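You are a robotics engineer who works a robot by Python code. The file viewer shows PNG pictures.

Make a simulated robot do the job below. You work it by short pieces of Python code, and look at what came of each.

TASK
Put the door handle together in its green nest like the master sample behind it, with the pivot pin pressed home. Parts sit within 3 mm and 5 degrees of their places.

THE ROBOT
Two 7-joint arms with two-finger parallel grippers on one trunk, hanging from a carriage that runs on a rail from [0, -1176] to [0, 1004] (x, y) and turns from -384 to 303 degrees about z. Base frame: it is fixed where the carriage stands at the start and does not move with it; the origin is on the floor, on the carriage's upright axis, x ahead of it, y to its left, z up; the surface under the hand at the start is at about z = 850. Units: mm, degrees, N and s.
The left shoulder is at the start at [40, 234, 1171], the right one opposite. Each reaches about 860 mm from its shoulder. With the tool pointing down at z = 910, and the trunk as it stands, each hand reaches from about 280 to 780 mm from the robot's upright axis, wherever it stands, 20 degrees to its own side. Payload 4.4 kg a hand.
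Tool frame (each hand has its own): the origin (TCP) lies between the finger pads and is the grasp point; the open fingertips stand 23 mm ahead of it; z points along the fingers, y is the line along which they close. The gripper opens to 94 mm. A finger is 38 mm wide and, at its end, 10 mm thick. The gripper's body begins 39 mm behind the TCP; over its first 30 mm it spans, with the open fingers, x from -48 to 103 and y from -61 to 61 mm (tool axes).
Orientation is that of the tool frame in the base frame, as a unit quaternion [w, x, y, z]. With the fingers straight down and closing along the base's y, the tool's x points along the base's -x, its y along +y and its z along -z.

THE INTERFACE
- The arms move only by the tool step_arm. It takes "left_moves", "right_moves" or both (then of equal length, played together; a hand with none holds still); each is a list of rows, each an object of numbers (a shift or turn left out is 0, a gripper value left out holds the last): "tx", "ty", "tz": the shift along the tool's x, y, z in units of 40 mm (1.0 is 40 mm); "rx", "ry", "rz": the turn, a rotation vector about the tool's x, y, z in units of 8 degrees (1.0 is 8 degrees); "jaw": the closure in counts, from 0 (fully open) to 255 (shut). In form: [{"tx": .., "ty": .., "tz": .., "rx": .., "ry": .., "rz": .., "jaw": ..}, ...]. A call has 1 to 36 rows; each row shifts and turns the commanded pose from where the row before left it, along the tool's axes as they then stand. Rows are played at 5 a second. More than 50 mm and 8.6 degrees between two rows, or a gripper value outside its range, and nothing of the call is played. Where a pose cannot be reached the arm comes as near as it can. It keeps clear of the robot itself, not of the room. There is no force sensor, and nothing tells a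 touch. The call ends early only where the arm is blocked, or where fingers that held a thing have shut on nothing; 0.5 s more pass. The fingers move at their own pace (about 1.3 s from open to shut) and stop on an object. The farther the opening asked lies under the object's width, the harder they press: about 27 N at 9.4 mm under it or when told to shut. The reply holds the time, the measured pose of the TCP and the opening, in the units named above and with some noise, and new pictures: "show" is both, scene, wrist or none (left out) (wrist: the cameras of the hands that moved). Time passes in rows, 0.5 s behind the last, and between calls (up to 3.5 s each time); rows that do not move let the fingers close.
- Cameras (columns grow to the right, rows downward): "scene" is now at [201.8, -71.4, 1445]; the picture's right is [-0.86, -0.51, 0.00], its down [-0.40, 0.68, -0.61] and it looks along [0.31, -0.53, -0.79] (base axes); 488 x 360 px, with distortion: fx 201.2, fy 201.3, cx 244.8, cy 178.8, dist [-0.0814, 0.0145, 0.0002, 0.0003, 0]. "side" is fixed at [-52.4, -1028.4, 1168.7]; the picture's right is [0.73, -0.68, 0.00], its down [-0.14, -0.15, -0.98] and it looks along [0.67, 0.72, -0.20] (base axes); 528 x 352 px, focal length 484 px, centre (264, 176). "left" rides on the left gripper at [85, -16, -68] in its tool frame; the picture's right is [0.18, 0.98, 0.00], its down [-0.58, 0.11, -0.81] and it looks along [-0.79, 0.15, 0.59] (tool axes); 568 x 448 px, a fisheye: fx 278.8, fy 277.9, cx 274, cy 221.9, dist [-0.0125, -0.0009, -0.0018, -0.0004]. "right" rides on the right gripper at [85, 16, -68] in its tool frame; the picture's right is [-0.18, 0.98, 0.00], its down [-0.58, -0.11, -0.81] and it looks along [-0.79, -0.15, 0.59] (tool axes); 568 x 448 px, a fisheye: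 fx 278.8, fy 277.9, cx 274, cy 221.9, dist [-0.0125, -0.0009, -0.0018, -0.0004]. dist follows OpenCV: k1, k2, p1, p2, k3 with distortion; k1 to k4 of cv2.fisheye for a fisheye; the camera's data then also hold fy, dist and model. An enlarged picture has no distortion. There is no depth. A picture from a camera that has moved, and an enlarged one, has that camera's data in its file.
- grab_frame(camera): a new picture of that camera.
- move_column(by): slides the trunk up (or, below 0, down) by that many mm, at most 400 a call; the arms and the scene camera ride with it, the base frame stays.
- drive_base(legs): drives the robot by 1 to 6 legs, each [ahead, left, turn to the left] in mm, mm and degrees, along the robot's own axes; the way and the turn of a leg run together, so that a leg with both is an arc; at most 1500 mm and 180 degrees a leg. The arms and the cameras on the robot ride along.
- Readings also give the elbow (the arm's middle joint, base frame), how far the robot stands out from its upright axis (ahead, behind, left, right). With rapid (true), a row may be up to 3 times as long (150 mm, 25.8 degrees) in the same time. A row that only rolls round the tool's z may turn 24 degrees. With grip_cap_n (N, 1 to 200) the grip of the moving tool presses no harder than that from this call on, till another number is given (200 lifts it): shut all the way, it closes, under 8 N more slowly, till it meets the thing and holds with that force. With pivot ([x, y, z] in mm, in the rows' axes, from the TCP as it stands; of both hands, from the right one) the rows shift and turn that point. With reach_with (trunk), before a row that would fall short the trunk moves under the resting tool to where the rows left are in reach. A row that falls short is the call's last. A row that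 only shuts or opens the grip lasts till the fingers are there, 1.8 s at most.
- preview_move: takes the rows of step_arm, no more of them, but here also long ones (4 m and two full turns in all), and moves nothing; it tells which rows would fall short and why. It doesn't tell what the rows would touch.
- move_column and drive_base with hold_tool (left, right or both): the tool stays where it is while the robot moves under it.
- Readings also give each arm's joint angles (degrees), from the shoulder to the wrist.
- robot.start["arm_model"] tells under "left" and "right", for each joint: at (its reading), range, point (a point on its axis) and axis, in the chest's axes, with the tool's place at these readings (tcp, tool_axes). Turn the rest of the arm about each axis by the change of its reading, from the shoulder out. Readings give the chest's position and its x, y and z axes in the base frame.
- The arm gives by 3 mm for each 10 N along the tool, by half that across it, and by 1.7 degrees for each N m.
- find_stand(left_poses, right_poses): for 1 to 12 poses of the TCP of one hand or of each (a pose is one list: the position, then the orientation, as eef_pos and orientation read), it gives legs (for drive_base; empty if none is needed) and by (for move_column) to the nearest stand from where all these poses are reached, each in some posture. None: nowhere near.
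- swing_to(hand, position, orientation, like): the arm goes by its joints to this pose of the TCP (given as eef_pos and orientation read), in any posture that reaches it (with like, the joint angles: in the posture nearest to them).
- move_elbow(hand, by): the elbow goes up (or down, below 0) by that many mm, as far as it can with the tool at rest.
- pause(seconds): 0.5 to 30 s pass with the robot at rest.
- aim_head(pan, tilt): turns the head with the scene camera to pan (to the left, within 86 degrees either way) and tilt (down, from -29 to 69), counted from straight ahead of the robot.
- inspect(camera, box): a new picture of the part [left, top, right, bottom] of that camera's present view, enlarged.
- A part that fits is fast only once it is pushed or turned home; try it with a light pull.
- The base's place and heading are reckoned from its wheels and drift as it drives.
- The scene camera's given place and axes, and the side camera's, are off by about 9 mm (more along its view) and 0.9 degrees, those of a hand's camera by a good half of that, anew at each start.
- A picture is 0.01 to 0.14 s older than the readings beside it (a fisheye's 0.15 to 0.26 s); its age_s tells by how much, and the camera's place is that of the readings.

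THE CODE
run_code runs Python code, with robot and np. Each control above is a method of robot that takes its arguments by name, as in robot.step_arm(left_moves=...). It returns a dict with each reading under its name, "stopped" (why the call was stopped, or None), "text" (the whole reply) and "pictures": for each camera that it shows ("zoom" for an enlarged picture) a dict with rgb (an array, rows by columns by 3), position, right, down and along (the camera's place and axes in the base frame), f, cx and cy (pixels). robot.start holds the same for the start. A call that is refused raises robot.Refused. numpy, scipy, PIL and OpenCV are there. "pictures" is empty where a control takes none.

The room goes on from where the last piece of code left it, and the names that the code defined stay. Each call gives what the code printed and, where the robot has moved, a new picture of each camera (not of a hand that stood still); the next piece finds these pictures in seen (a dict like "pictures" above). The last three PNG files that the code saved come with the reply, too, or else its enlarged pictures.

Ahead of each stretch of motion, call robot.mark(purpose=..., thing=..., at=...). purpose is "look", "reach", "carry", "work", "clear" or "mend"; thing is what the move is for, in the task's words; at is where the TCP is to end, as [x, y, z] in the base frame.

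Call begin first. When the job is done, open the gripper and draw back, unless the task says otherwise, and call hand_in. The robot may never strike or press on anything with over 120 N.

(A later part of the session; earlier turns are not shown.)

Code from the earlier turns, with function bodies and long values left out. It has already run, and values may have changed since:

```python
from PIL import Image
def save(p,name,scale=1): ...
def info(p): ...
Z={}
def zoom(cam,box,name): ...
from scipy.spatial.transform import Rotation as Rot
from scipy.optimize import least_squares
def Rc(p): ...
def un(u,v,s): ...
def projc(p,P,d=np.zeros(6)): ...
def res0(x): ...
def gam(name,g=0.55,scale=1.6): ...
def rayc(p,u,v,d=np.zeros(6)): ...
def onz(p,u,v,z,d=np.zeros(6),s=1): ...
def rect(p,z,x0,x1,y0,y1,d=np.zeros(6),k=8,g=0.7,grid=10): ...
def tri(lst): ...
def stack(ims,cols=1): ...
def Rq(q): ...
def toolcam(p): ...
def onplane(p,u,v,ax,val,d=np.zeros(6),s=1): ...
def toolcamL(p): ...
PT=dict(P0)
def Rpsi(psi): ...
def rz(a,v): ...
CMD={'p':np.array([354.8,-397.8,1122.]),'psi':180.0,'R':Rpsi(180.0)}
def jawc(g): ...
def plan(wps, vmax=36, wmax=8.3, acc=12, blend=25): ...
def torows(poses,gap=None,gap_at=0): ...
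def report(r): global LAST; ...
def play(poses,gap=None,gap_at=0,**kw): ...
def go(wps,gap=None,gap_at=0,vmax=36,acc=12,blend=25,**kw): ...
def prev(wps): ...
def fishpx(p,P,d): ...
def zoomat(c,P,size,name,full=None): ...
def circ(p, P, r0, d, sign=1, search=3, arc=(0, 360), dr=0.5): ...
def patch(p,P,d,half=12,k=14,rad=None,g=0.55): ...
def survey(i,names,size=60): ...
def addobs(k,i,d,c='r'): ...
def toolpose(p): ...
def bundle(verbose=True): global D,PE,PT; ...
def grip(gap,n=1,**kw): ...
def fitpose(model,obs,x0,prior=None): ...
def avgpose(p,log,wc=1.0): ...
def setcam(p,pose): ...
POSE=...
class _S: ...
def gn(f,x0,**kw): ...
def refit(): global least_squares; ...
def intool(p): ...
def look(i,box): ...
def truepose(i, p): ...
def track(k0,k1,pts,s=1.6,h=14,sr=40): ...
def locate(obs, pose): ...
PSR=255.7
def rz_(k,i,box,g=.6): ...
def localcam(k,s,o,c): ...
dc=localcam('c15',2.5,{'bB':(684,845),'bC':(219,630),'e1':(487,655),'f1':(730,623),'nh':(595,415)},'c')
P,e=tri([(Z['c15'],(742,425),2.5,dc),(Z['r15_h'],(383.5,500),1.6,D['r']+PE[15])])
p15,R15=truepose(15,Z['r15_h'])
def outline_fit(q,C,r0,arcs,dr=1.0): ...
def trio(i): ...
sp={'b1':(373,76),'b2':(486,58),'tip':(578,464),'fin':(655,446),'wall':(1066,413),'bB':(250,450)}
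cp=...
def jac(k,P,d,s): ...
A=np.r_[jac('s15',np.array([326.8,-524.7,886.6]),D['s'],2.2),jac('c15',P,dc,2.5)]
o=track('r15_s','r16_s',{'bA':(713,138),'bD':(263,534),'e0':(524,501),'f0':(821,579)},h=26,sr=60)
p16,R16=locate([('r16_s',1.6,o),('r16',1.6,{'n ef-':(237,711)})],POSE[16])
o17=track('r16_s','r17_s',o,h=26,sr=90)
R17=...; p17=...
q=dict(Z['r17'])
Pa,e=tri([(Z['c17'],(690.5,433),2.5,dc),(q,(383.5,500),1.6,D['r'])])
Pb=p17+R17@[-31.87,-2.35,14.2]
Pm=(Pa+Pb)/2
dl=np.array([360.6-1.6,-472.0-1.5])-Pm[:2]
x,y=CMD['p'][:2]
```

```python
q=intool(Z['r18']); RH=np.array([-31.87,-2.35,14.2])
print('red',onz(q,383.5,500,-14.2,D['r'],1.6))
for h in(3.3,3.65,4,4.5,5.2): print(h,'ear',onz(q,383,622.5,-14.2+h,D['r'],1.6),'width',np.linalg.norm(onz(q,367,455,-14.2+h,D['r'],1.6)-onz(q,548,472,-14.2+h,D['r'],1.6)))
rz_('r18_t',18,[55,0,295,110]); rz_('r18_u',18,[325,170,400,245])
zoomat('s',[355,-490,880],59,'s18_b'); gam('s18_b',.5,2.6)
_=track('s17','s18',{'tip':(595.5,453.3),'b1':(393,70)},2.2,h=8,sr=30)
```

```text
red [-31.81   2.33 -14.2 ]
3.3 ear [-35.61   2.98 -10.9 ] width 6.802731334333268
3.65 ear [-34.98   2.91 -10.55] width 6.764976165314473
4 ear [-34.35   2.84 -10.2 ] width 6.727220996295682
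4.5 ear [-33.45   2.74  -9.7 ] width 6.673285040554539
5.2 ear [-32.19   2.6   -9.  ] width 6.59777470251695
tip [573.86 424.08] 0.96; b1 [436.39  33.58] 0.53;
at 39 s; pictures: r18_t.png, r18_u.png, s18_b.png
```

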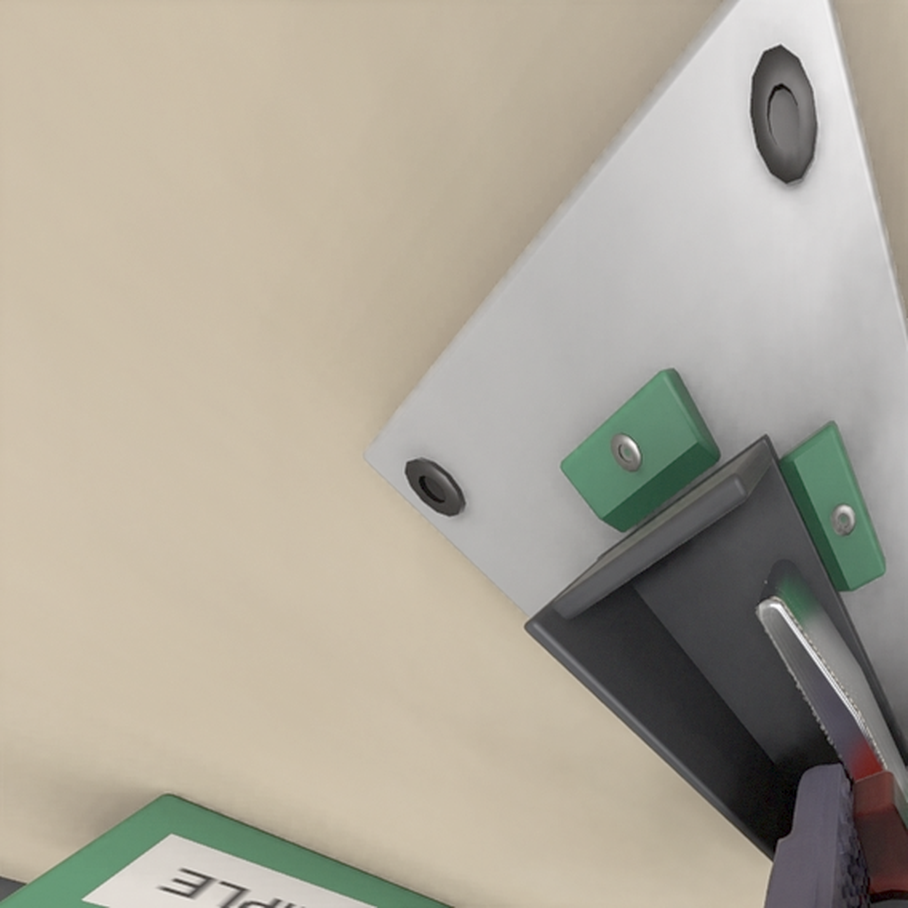

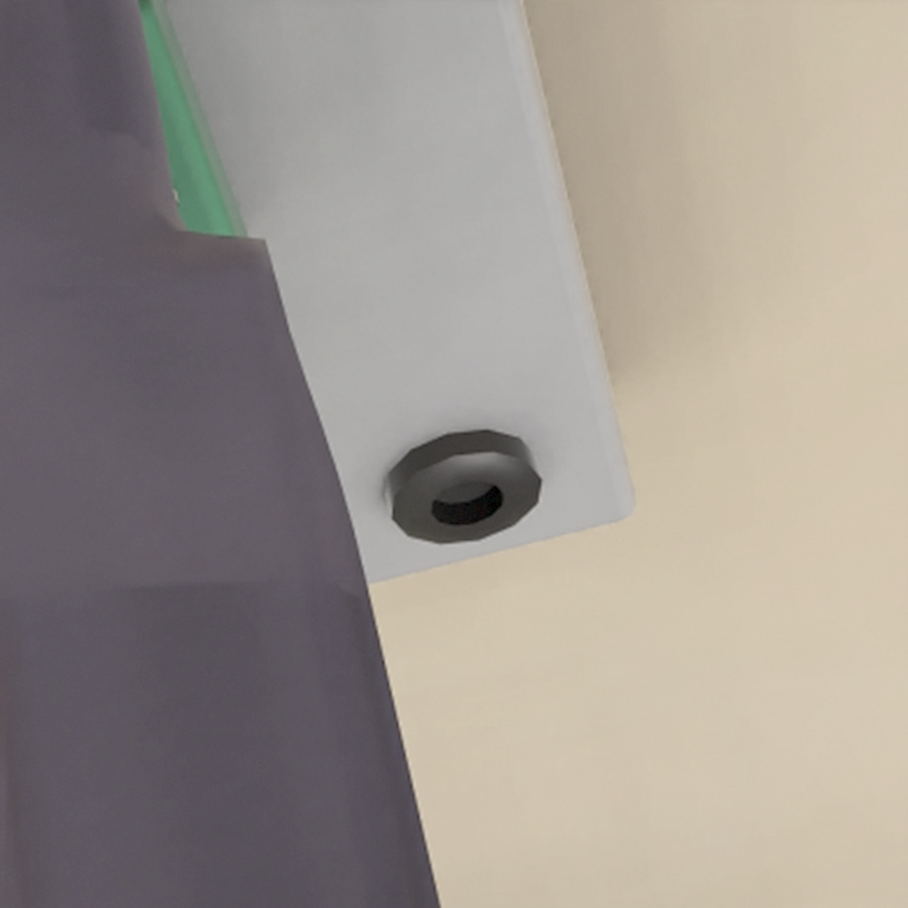

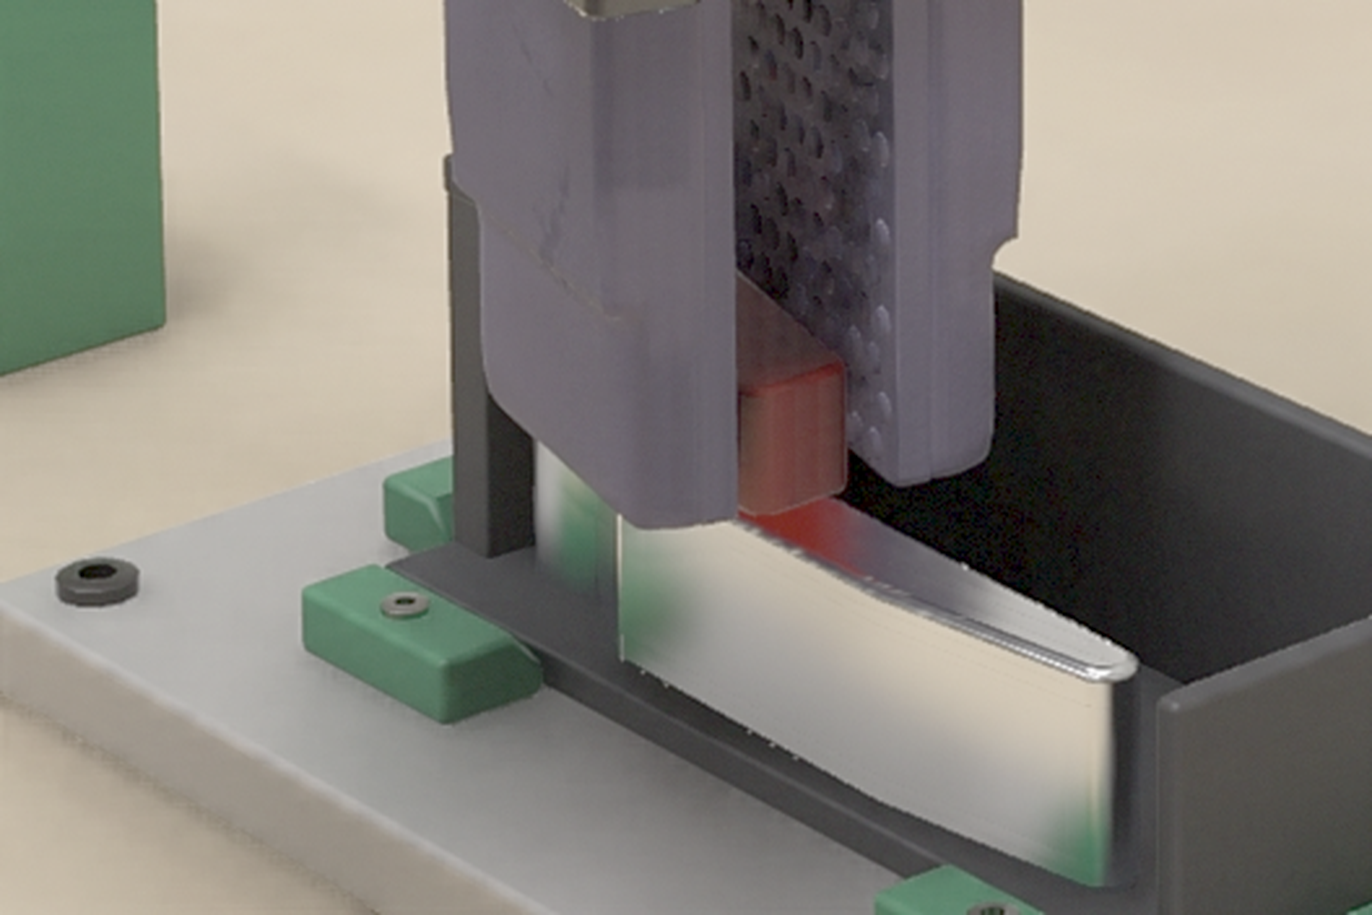

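```python
o15={'bA':(713,138),'bD':(263,534),'e0':(524,501),'f0':(821,579)}
LOC={15:locate([('r15_s',1.6,o15)],POSE[15]),16:locate([('r16_s',1.6,o)],POSE[16]),17:locate([('r17_s',1.6,o17)],POSE[17]),
18:locate([('r18_t',1.6,{'bA':(783,117),'bD':(432,489),'e0':(626,453),'f0':(843,520)})],POSE[18]),
'18b':locate([('r18_t',1.6,{'bA':(783,117),'bD':(432,489),'e0':(626,453),'f0':(843,520)}),('r18_u',1.6,{'bB':(467,501)})],POSE[18])}
for i,(p,R) in LOC.items(): print(i,p,p+R@RH,np.degrees(Rot.from_matrix(R@Rpsi(PSR).T).as_rotvec()))
sb={15:(373,76),16:(382.5,85.5),17:(395,70),18:(438,35)}; sb2={15:(486,58),16:(495.5,67.5),17:(506,52.5),18:(546.5,18)}; stp={15:(621,447),16:(630,456),17:(640,438),18:(676,402)}
cb={15:(938,224),16:(929,226),17:(883,233),18:(785,222)}; cb2={15:(1039,292),16:(1030,293),17:(984,300),18:(885,291)}
p,R=LOC[15]
def backp(k,uv,s,d,Q):
    o_,rr=rayc(Z[k],*un(*uv,s),d); return o_+rr*((Q-o_)@rr/(rr@rr))
L=[('s15',2.2,D['s'],sb,[25,42,-47]),('s15',2.2,D['s'],sb2,[25,28,-47]),('s15',2.2,D['s'],stp,[10,-7,26]),('c15',2.5,dc,cb,[-25,28,-47]),('c15',2.5,dc,cb2,[-25,42,-47])]
Qs=[backp(k,t[15],s,d,p+R@np.array(g)) for k,s,d,t,g in L]
for i in(16,17,18):
    s_=least_squares(lambda x:np.concatenate([(projc(Z[k],Q+x,d)-un(*t[i],s))*s for (k,s,d,t,g),Q in zip(L,Qs)]),np.zeros(3)); print(i,s_.x,P+s_.x,np.abs(s_.fun).max())
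a=Image.fromarray((255*(Z['c18']['rgb']/255.)**.6).astype(np.uint8)).crop((205,130,305,250)).resize((800,960),Image.BICUBIC)
a.save('a.png')
```

```text
loc [ 0.75  0.19  1.03 -0.02 -0.07  0.1 ] res 1.0
loc [-0.97 -0.92 -0.37  0.01 -0.05 -0.02] res 1.2
loc [-1.99 -0.36  0.02  0.07  0.07  0.05] res 2.0
loc [-0.05 -0.52  0.08  0.01 -0.05 -0.01] res 1.0
loc [-0.05 -0.43 -0.28 -0.12 -0.08 -0.01] res 1.1
15 [ 331.07 -515.08  915.41] [ 341.25 -484.8   901.18] [-0.07 -0.04 -0.04]
16 [ 331.76 -515.65  912.66] [ 341.97 -485.39  898.44] [-0.05 -0.02 -0.12]
17 [ 335.8  -511.51  913.18] [ 345.98 -481.22  898.98] [ 0.02  0.04 -0.09]
18 [ 349.52 -505.01  913.96] [ 359.76 -474.76  899.73] [-0.07 -0.03 -0.16]
18b [ 349.52 -504.92  913.6 ] [ 359.77 -474.7   899.3 ] [-0.2  -0.07 -0.15]
16 [ 1.34 -0.51 -1.67] [ 342.79 -484.04  898.3 ] 0.5053116809901326
17 [ 6.47  3.76 -1.59] [ 347.92 -479.77  898.38] 1.4457886257641122
18 [18.74  9.81 -0.47] [ 360.2  -473.72  899.49] 2.5105590225865058
at 39 s; pictures: a.png
```

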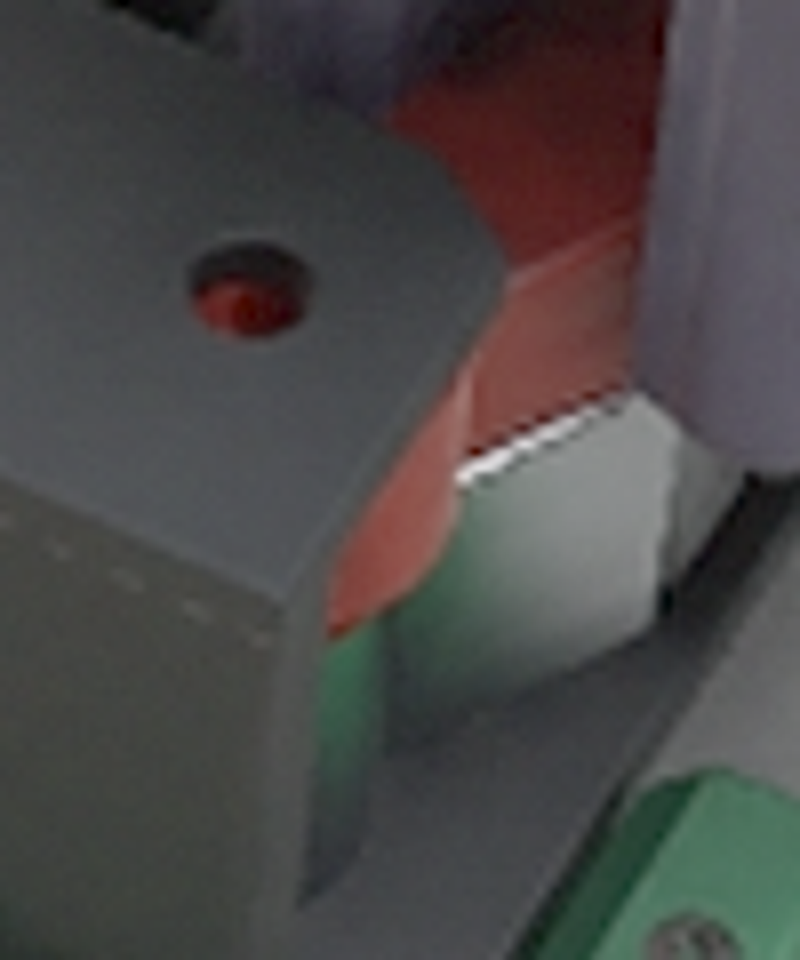

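```python
x,y=CMD['p'][:2]
robot.mark(purpose='carry',thing='red lock lever',at=[float(x+1.3),float(y+2.8),911.5])
r=play([[x+.3,y+.7,912.0,PSR],[x+.9,y+1.9,911.7,PSR],[x+1.3,y+2.8,911.5,PSR]])
trio(19); rz_('r19_t',19,[55,0,295,110],0); rz_('r19_u',19,[325,170,400,245],0)
o18t={'bA':(783,117),'bD':(432,489),'e0':(626,453),'f0':(843,520)}; o18u={'bB':(467,501)}
ot=track('r18_t','r19_t',{n:o18t[n] for n in('bD','e0','f0')},h=16,sr=60); ou=track('r18_u','r19_u',o18u,h=50,sr=60)
p,R=LOC[19]=locate([('r19_t',1.6,ot),('r19_u',1.6,ou)],POSE[19]); print(p,p+R@RH)
_=track('s15','s19',{'wall':(1066,413),'ltip':(832,500)},2.2,h=10,sr=20)
_=track('c15','c19',{n:cp[n] for n in('bB','e1','nh')},2.5,h=9,sr=20)
eh=track('r18','r19',{'nh':(383,622.5)},h=55,sr=60)['nh']
for h in(3.65,4.5,5,5.4): print(h,'ear',onz(intool(Z['r19']),*eh,-14.2+h,D['r'],1.6))
```

```text
t 39.8 stopped None pos [ 351.8 -502.6  912.1] err [ 0.17 -1.31  0.6 ] rot err [ 0.07 -0.09 -0.24] gap 14.5 j [29.3, 93.2, -47.4, 117.2, 84.1, -72.7, -49.5] elbow [57.0, -608.9, 1173.4] chest [0.6, -0.9, 1165.6]
pose [ 351.48 -502.59  912.02]
bD [417.78 472.73] 0.97; e0 [618.19 432.13] 0.96; f0 [844.47 504.17] 0.97; 
bB [491.24 489.82] 0.99; 
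loc [-0.45 -0.31  0.29 -0.15 -0.04  0.02] res 1.0
[ 351.03 -502.9   912.3 ] [ 361.25 -472.65  898.05]
wall [1065.57  412.77] 0.99; ltip [831.49 497.59] 0.98; 
bB [683.39 847.55] 0.98; e1 [486.17 657.81] 0.9; nh [589.86 417.33] 0.91; 
nh [398.27 619.67] 0.99; 
3.65 ear [-34.87   2.29 -10.55]
4.5 ear [-33.34   2.13  -9.7 ]
5 ear [-32.44   2.04  -9.2 ]
5.4 ear [-31.72   1.96  -8.8 ]
at 40 s; pictures: scene, side, r19.png, s19.png, c19.png
```

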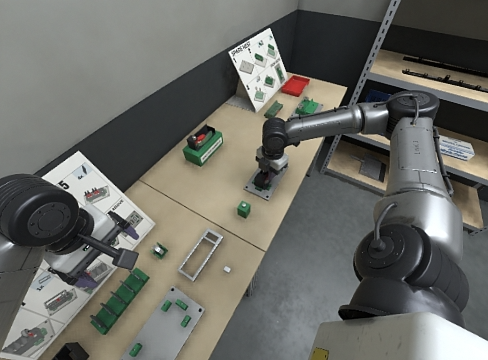

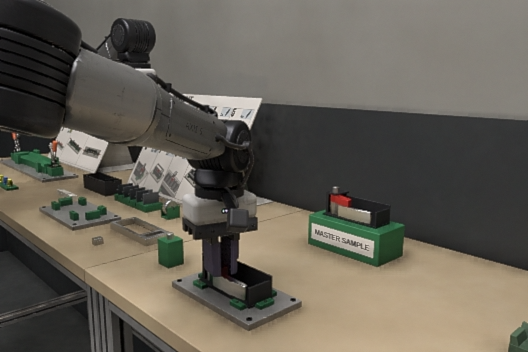

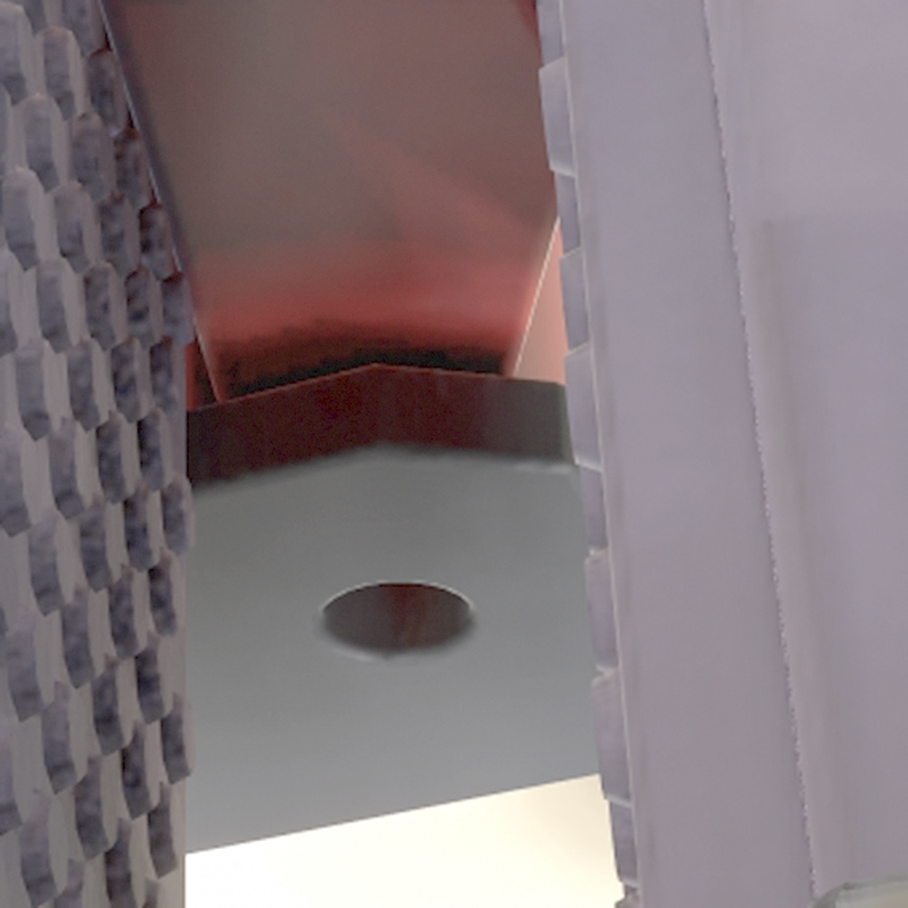

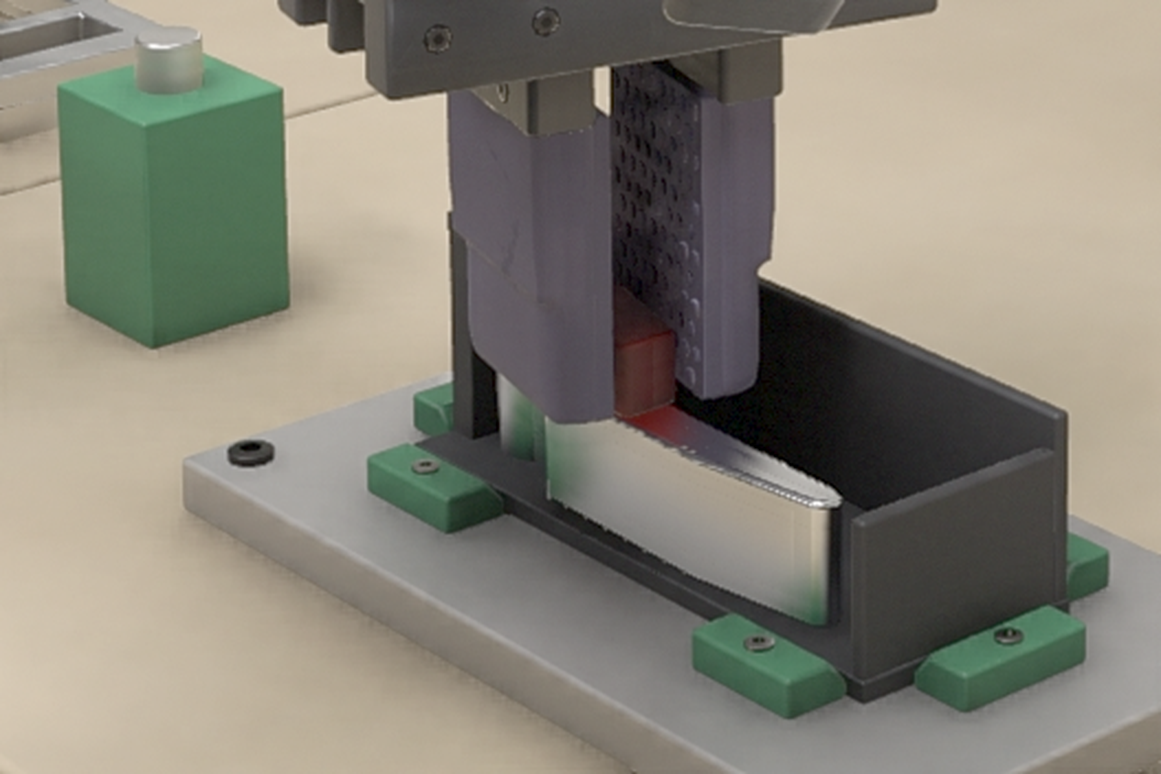

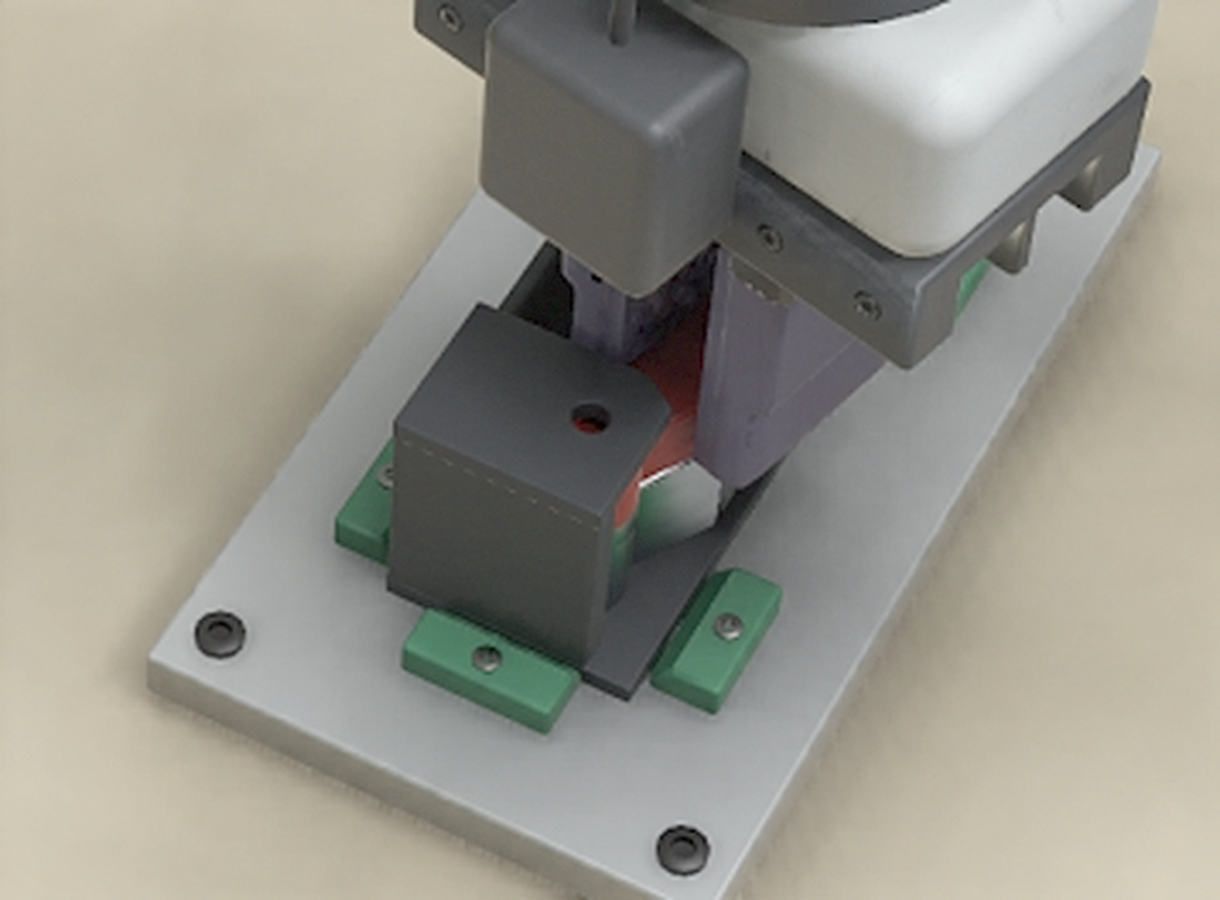

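```python
x,y=CMD['p'][:2]
r=play([[x,y+.8,911.5,PSR]])
trio(20); rz_('r20_t',20,[55,0,295,110],0); rz_('r20_u',20,[325,170,400,245],0)
ot2=track('r19_t','r20_t',ot,h=16,sr=60); ou2=track('r19_u','r20_u',ou,h=50,sr=60)
p,R=LOC[20]=locate([('r20_t',1.6,ot2),('r20_u',1.6,ou2)],POSE[20]); print(p,p+R@RH)
_=track('s15','s20',{'wall':(1066,413),'ltip':(832,500)},2.2,h=10,sr=20)
_=track('c15','c20',{n:cp[n] for n in('bB','e1','nh')},2.5,h=9,sr=20)
eh=track('r18','r20',{'nh':(383,622.5)},h=55,sr=60)['nh']
for h in(4.5,5,5.4): print(h,'ear',onz(intool(Z['r20']),*eh,-14.2+h,D['r'],1.6))
```

```text
t 40.3 stopped None pos [ 351.8 -502.1  912.2] err [ 0.17 -1.61  0.7 ] rot err [ 0.    0.   -0.24] gap 14.5 j [29.4, 93.1, -47.4, 117.2, 84.0, -72.8, -49.4] elbow [56.5, -609.8, 1174.0] chest [0.5, -1.1, 1165.6]
pose [ 351.51 -502.01  912.06]
bD [414.7  467.77] 1.0; e0 [616.07 426.35] 0.96; f0 [844.26 499.2 ] 0.99; 
bB [493.14 482.76] 1.0; 
loc [-0.22 -0.25  0.28 -0.15 -0.05  0.03] res 1.0
[ 351.28 -502.26  912.34] [ 361.48 -472.01  898.06]
wall [1065.48  412.63] 0.99; ltip [831.47 497.54] 0.97; 
bB [681.82 847.29] 0.98; e1 [484.44 657.57] 0.93; nh [587.77 417.01] 0.87; 
nh [397.46 610.92] 0.98; 
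4.5 ear [-32.65   2.07  -9.7 ]
5 ear [-31.75   1.98  -9.2 ]
5.4 ear [-31.04   1.9   -8.8 ]
at 40 s; pictures: scene, side, r20.png, s20.png, c20.png
```

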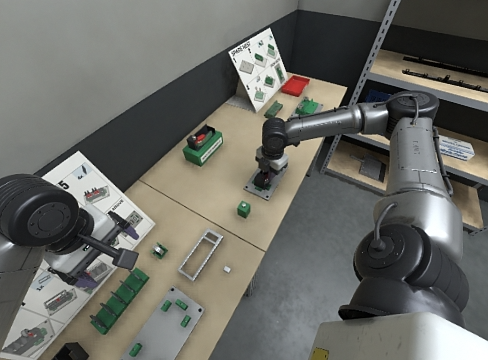

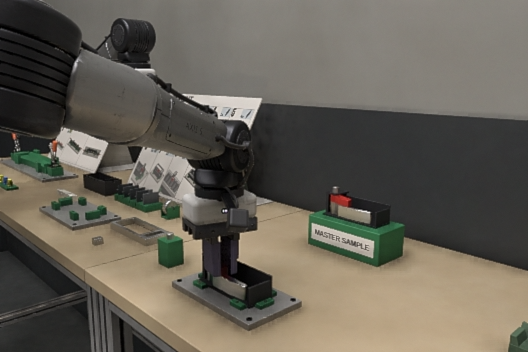

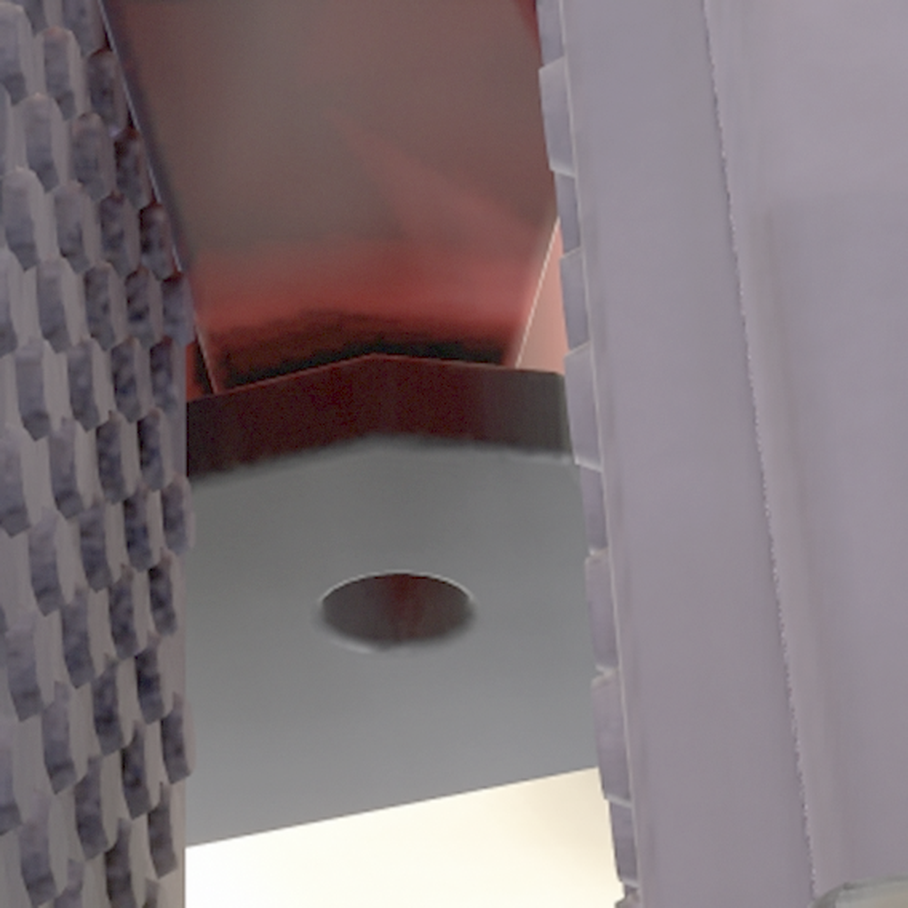

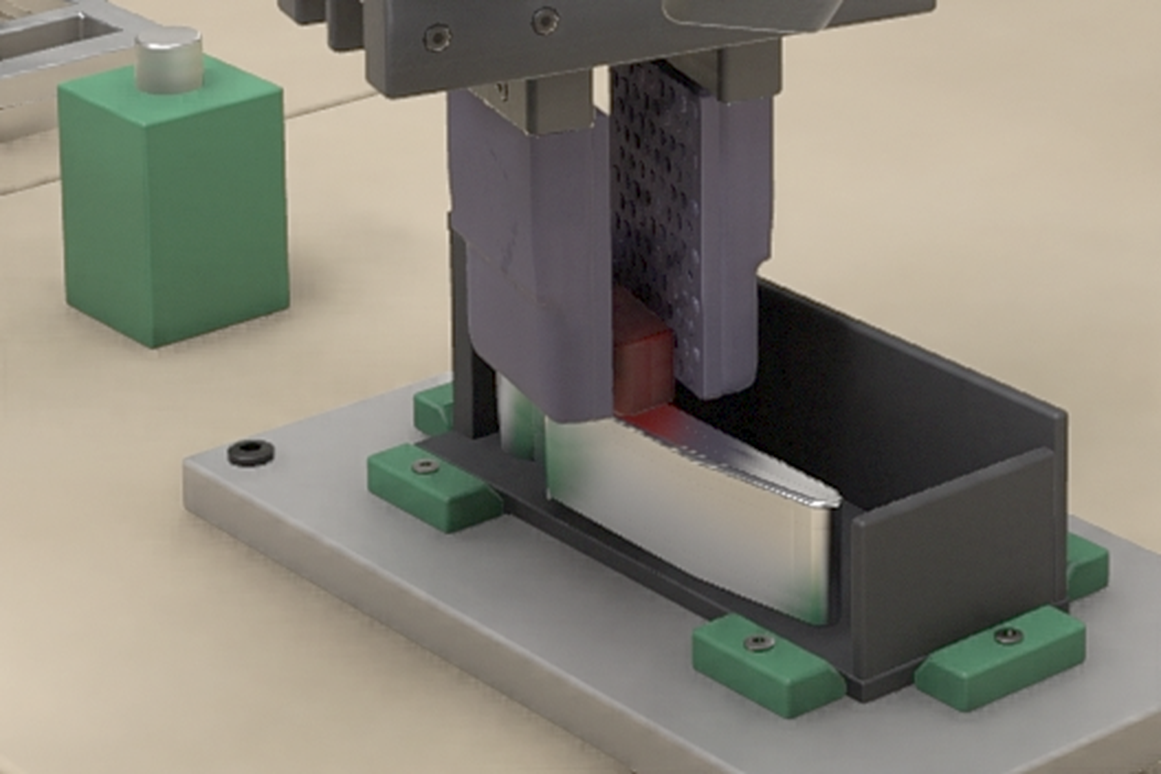

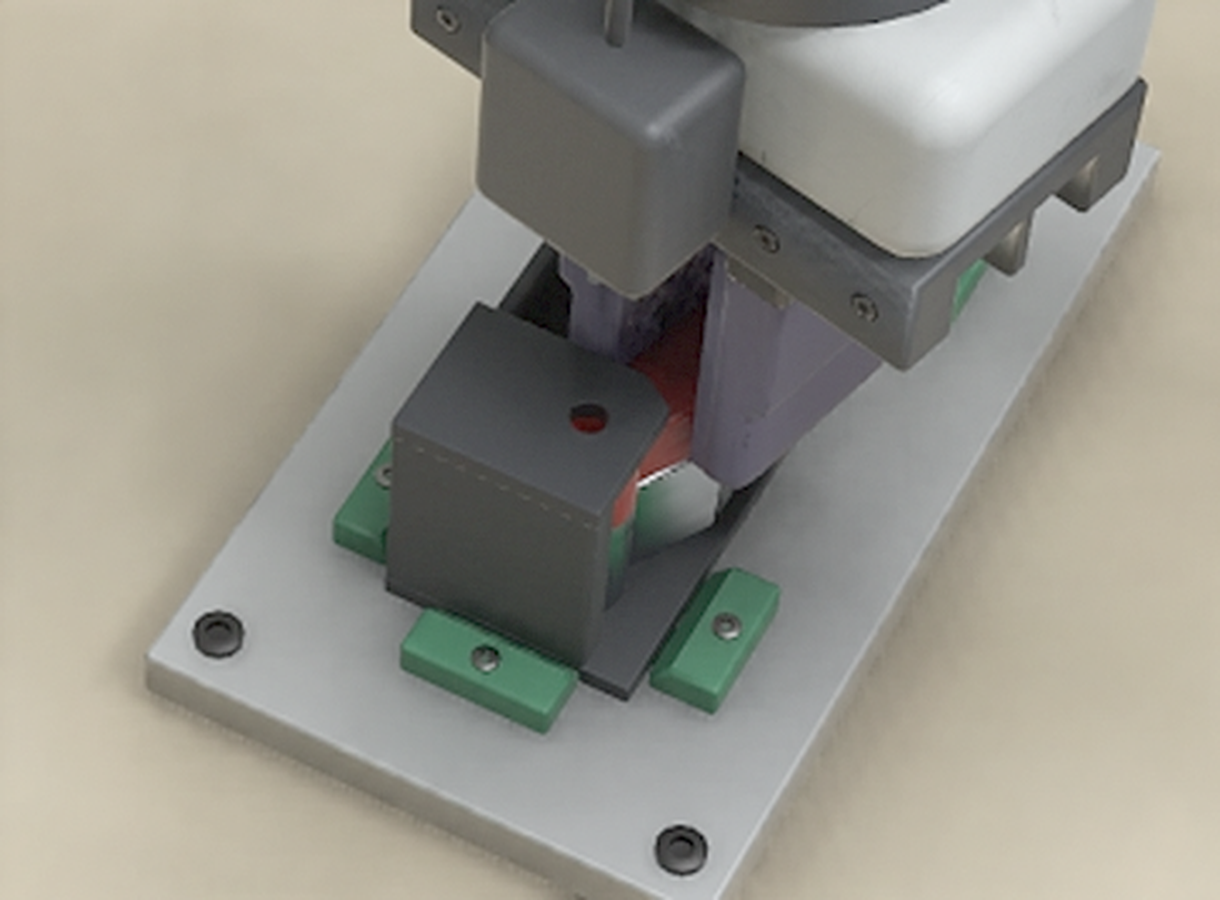

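```python
robot.mark(purpose='clear',thing='red lock lever',at=[351.5,-503,940])
grip(26)
look(21,[220,140,400,320]); gam('r21',.6)
robot.mark(purpose='reach',thing='pivot pin',at=[364.9,-346.3,919.2])
x,y=CMD['p'][:2]
ps=np.array([[x-.2,y-1.5,916,PSR],[x-.2,y-2,926,PSR],[x,y-1.5,937,PSR],[353.5,-490,943,258.5],[357.5,-465,943,264],[361.5,-438,941,269.5],[364,-418,939,273],[365,-410,938,274]])
r=play(ps)
full=robot.grab_frame(camera='right')['pictures']['right']; u,v=fishpx(full,np.array([361.2,-471.7,903]),D['r']); print(u,v)
look(22,[int(u)-38,0,int(u)+38,76]); gam('r22',.5)
zoomat('s',[355,-490,880],88,'s22'); gam('s22',.6,2.2)
```

```text
t 41.2 stopped None pos [ 351.4 -500.1  911.6] err [-0.23  0.39  0.1 ] rot err [ 0.    0.   -0.08] gap 26.3 j [29.3, 93.0, -47.4, 117.3, 83.8, -72.9, -49.2] elbow [58.1, -611.8, 1173.5] chest [0.5, -0.8, 1165.5]
pose [ 351.43 -500.31  911.85]
t 43.2 stopped None pos [ 364.3 -410.4  937.3] err [-0.7 -0.4 -0.7] rot err [-0.4  -0.1  -0.11] gap 26.3 j [33.9, 81.8, -42.0, 126.4, 79.5, -88.0, -52.2] elbow [100.4, -600.9, 1114.5] chest [0.6, -0.6, 1165.6]
275.3017778895121 19.313668840017897
pose [ 364.32 -410.45  937.62]
at 43 s; pictures: scene, right, side, r21.png, r22.png, s22.png
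```

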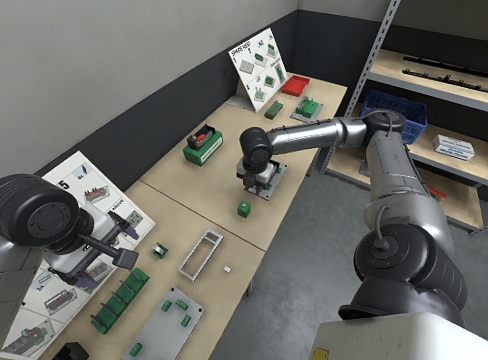

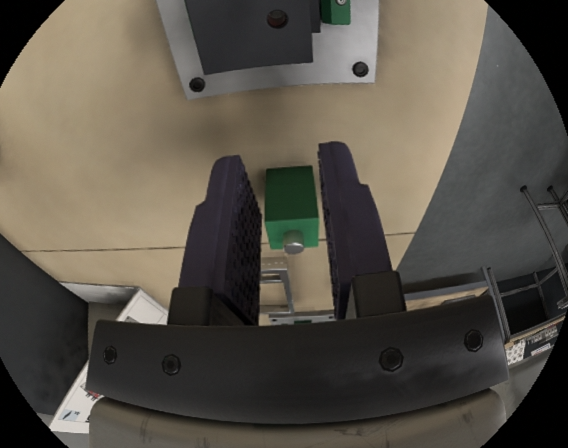

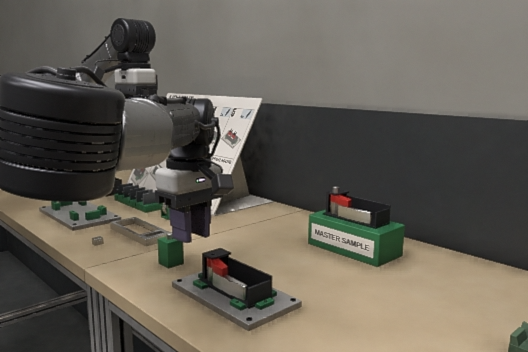

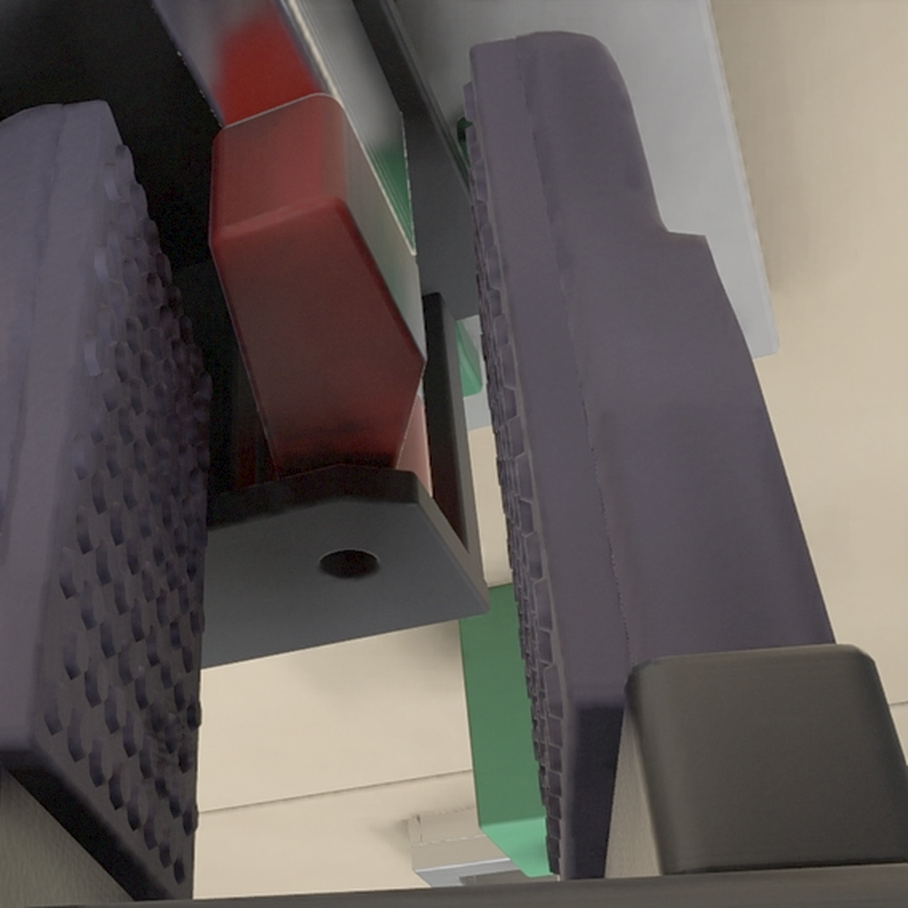

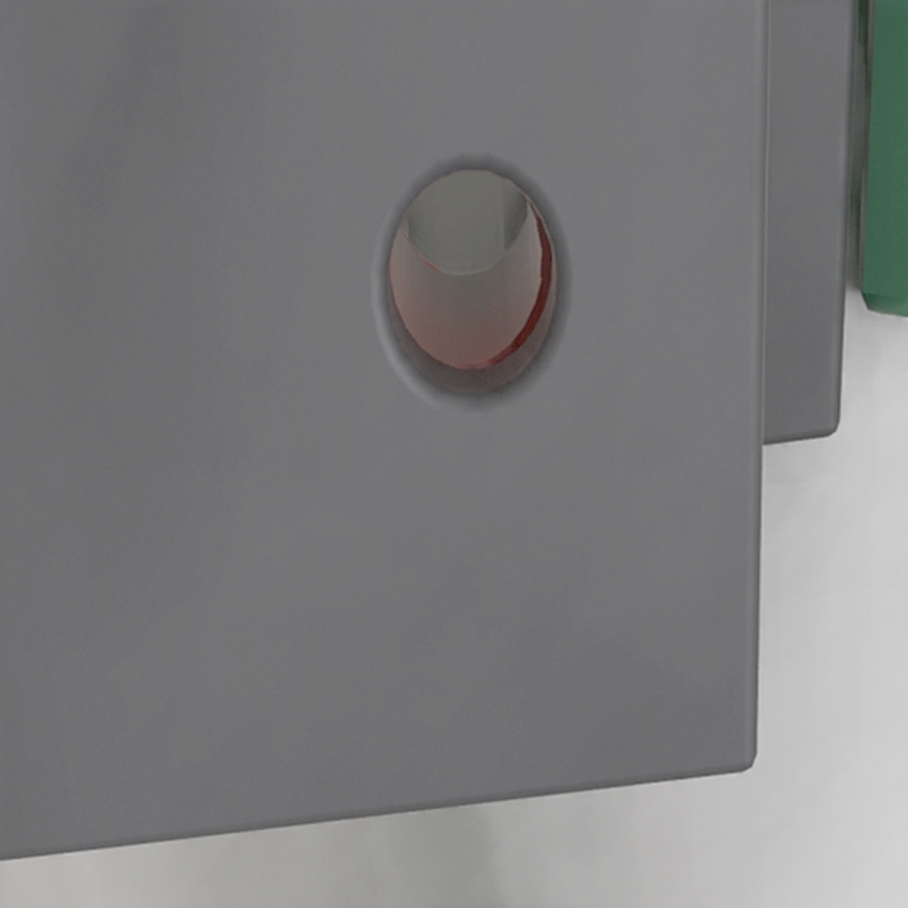

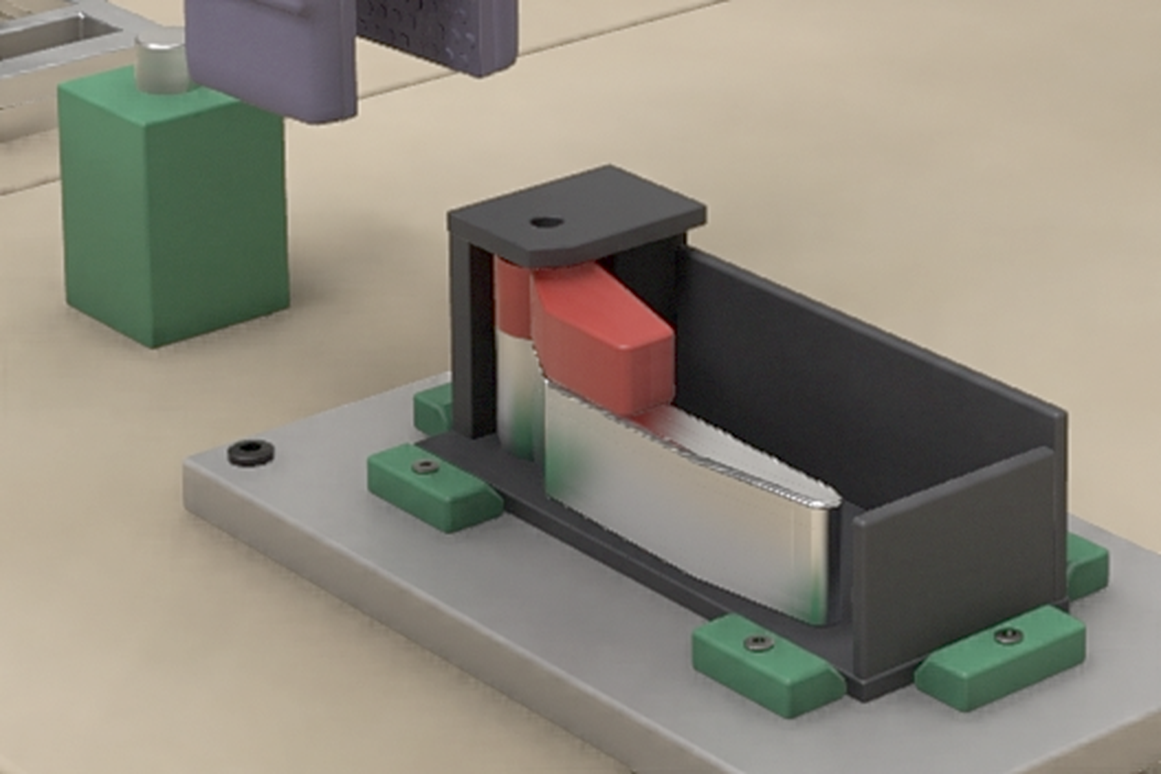

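```python
rz_('r22_s',22,[175,0,385,110]); rz_('r22_p',22,[255,195,331,271],0)
zoomat('c',[360,-485,880],40,'c22')
robot.mark(purpose='reach',thing='pivot pin',at=[364.9,-346.3,919.2])
r=go([[365,-348,936,274],[365,-346.2,919,274]],blend=22,vmax=24,acc=8)
look(23,[225,115,365,255]); gam('r23',.6)
zoomat('s',[365,-346,895],59,'s23'); gam('s23',.6,2.2)
```

```text
t 44.7 stopped None pos [ 364.1 -346.1  918.7] err [-0.9  0.1 -0.3] rot err [-0.4  -0.1  -0.03] gap 26.3 j [37.1, 71.9, -46.3, 130.4, 73.8, -93.6, -41.8] elbow [139.6, -581.3, 1071.1] chest [-0.9, -0.6, 1166.5]
pose [ 364.43 -346.57  919.34]
at 45 s; pictures: scene, right, side, r22_s.png, r23.png, s23.png
```

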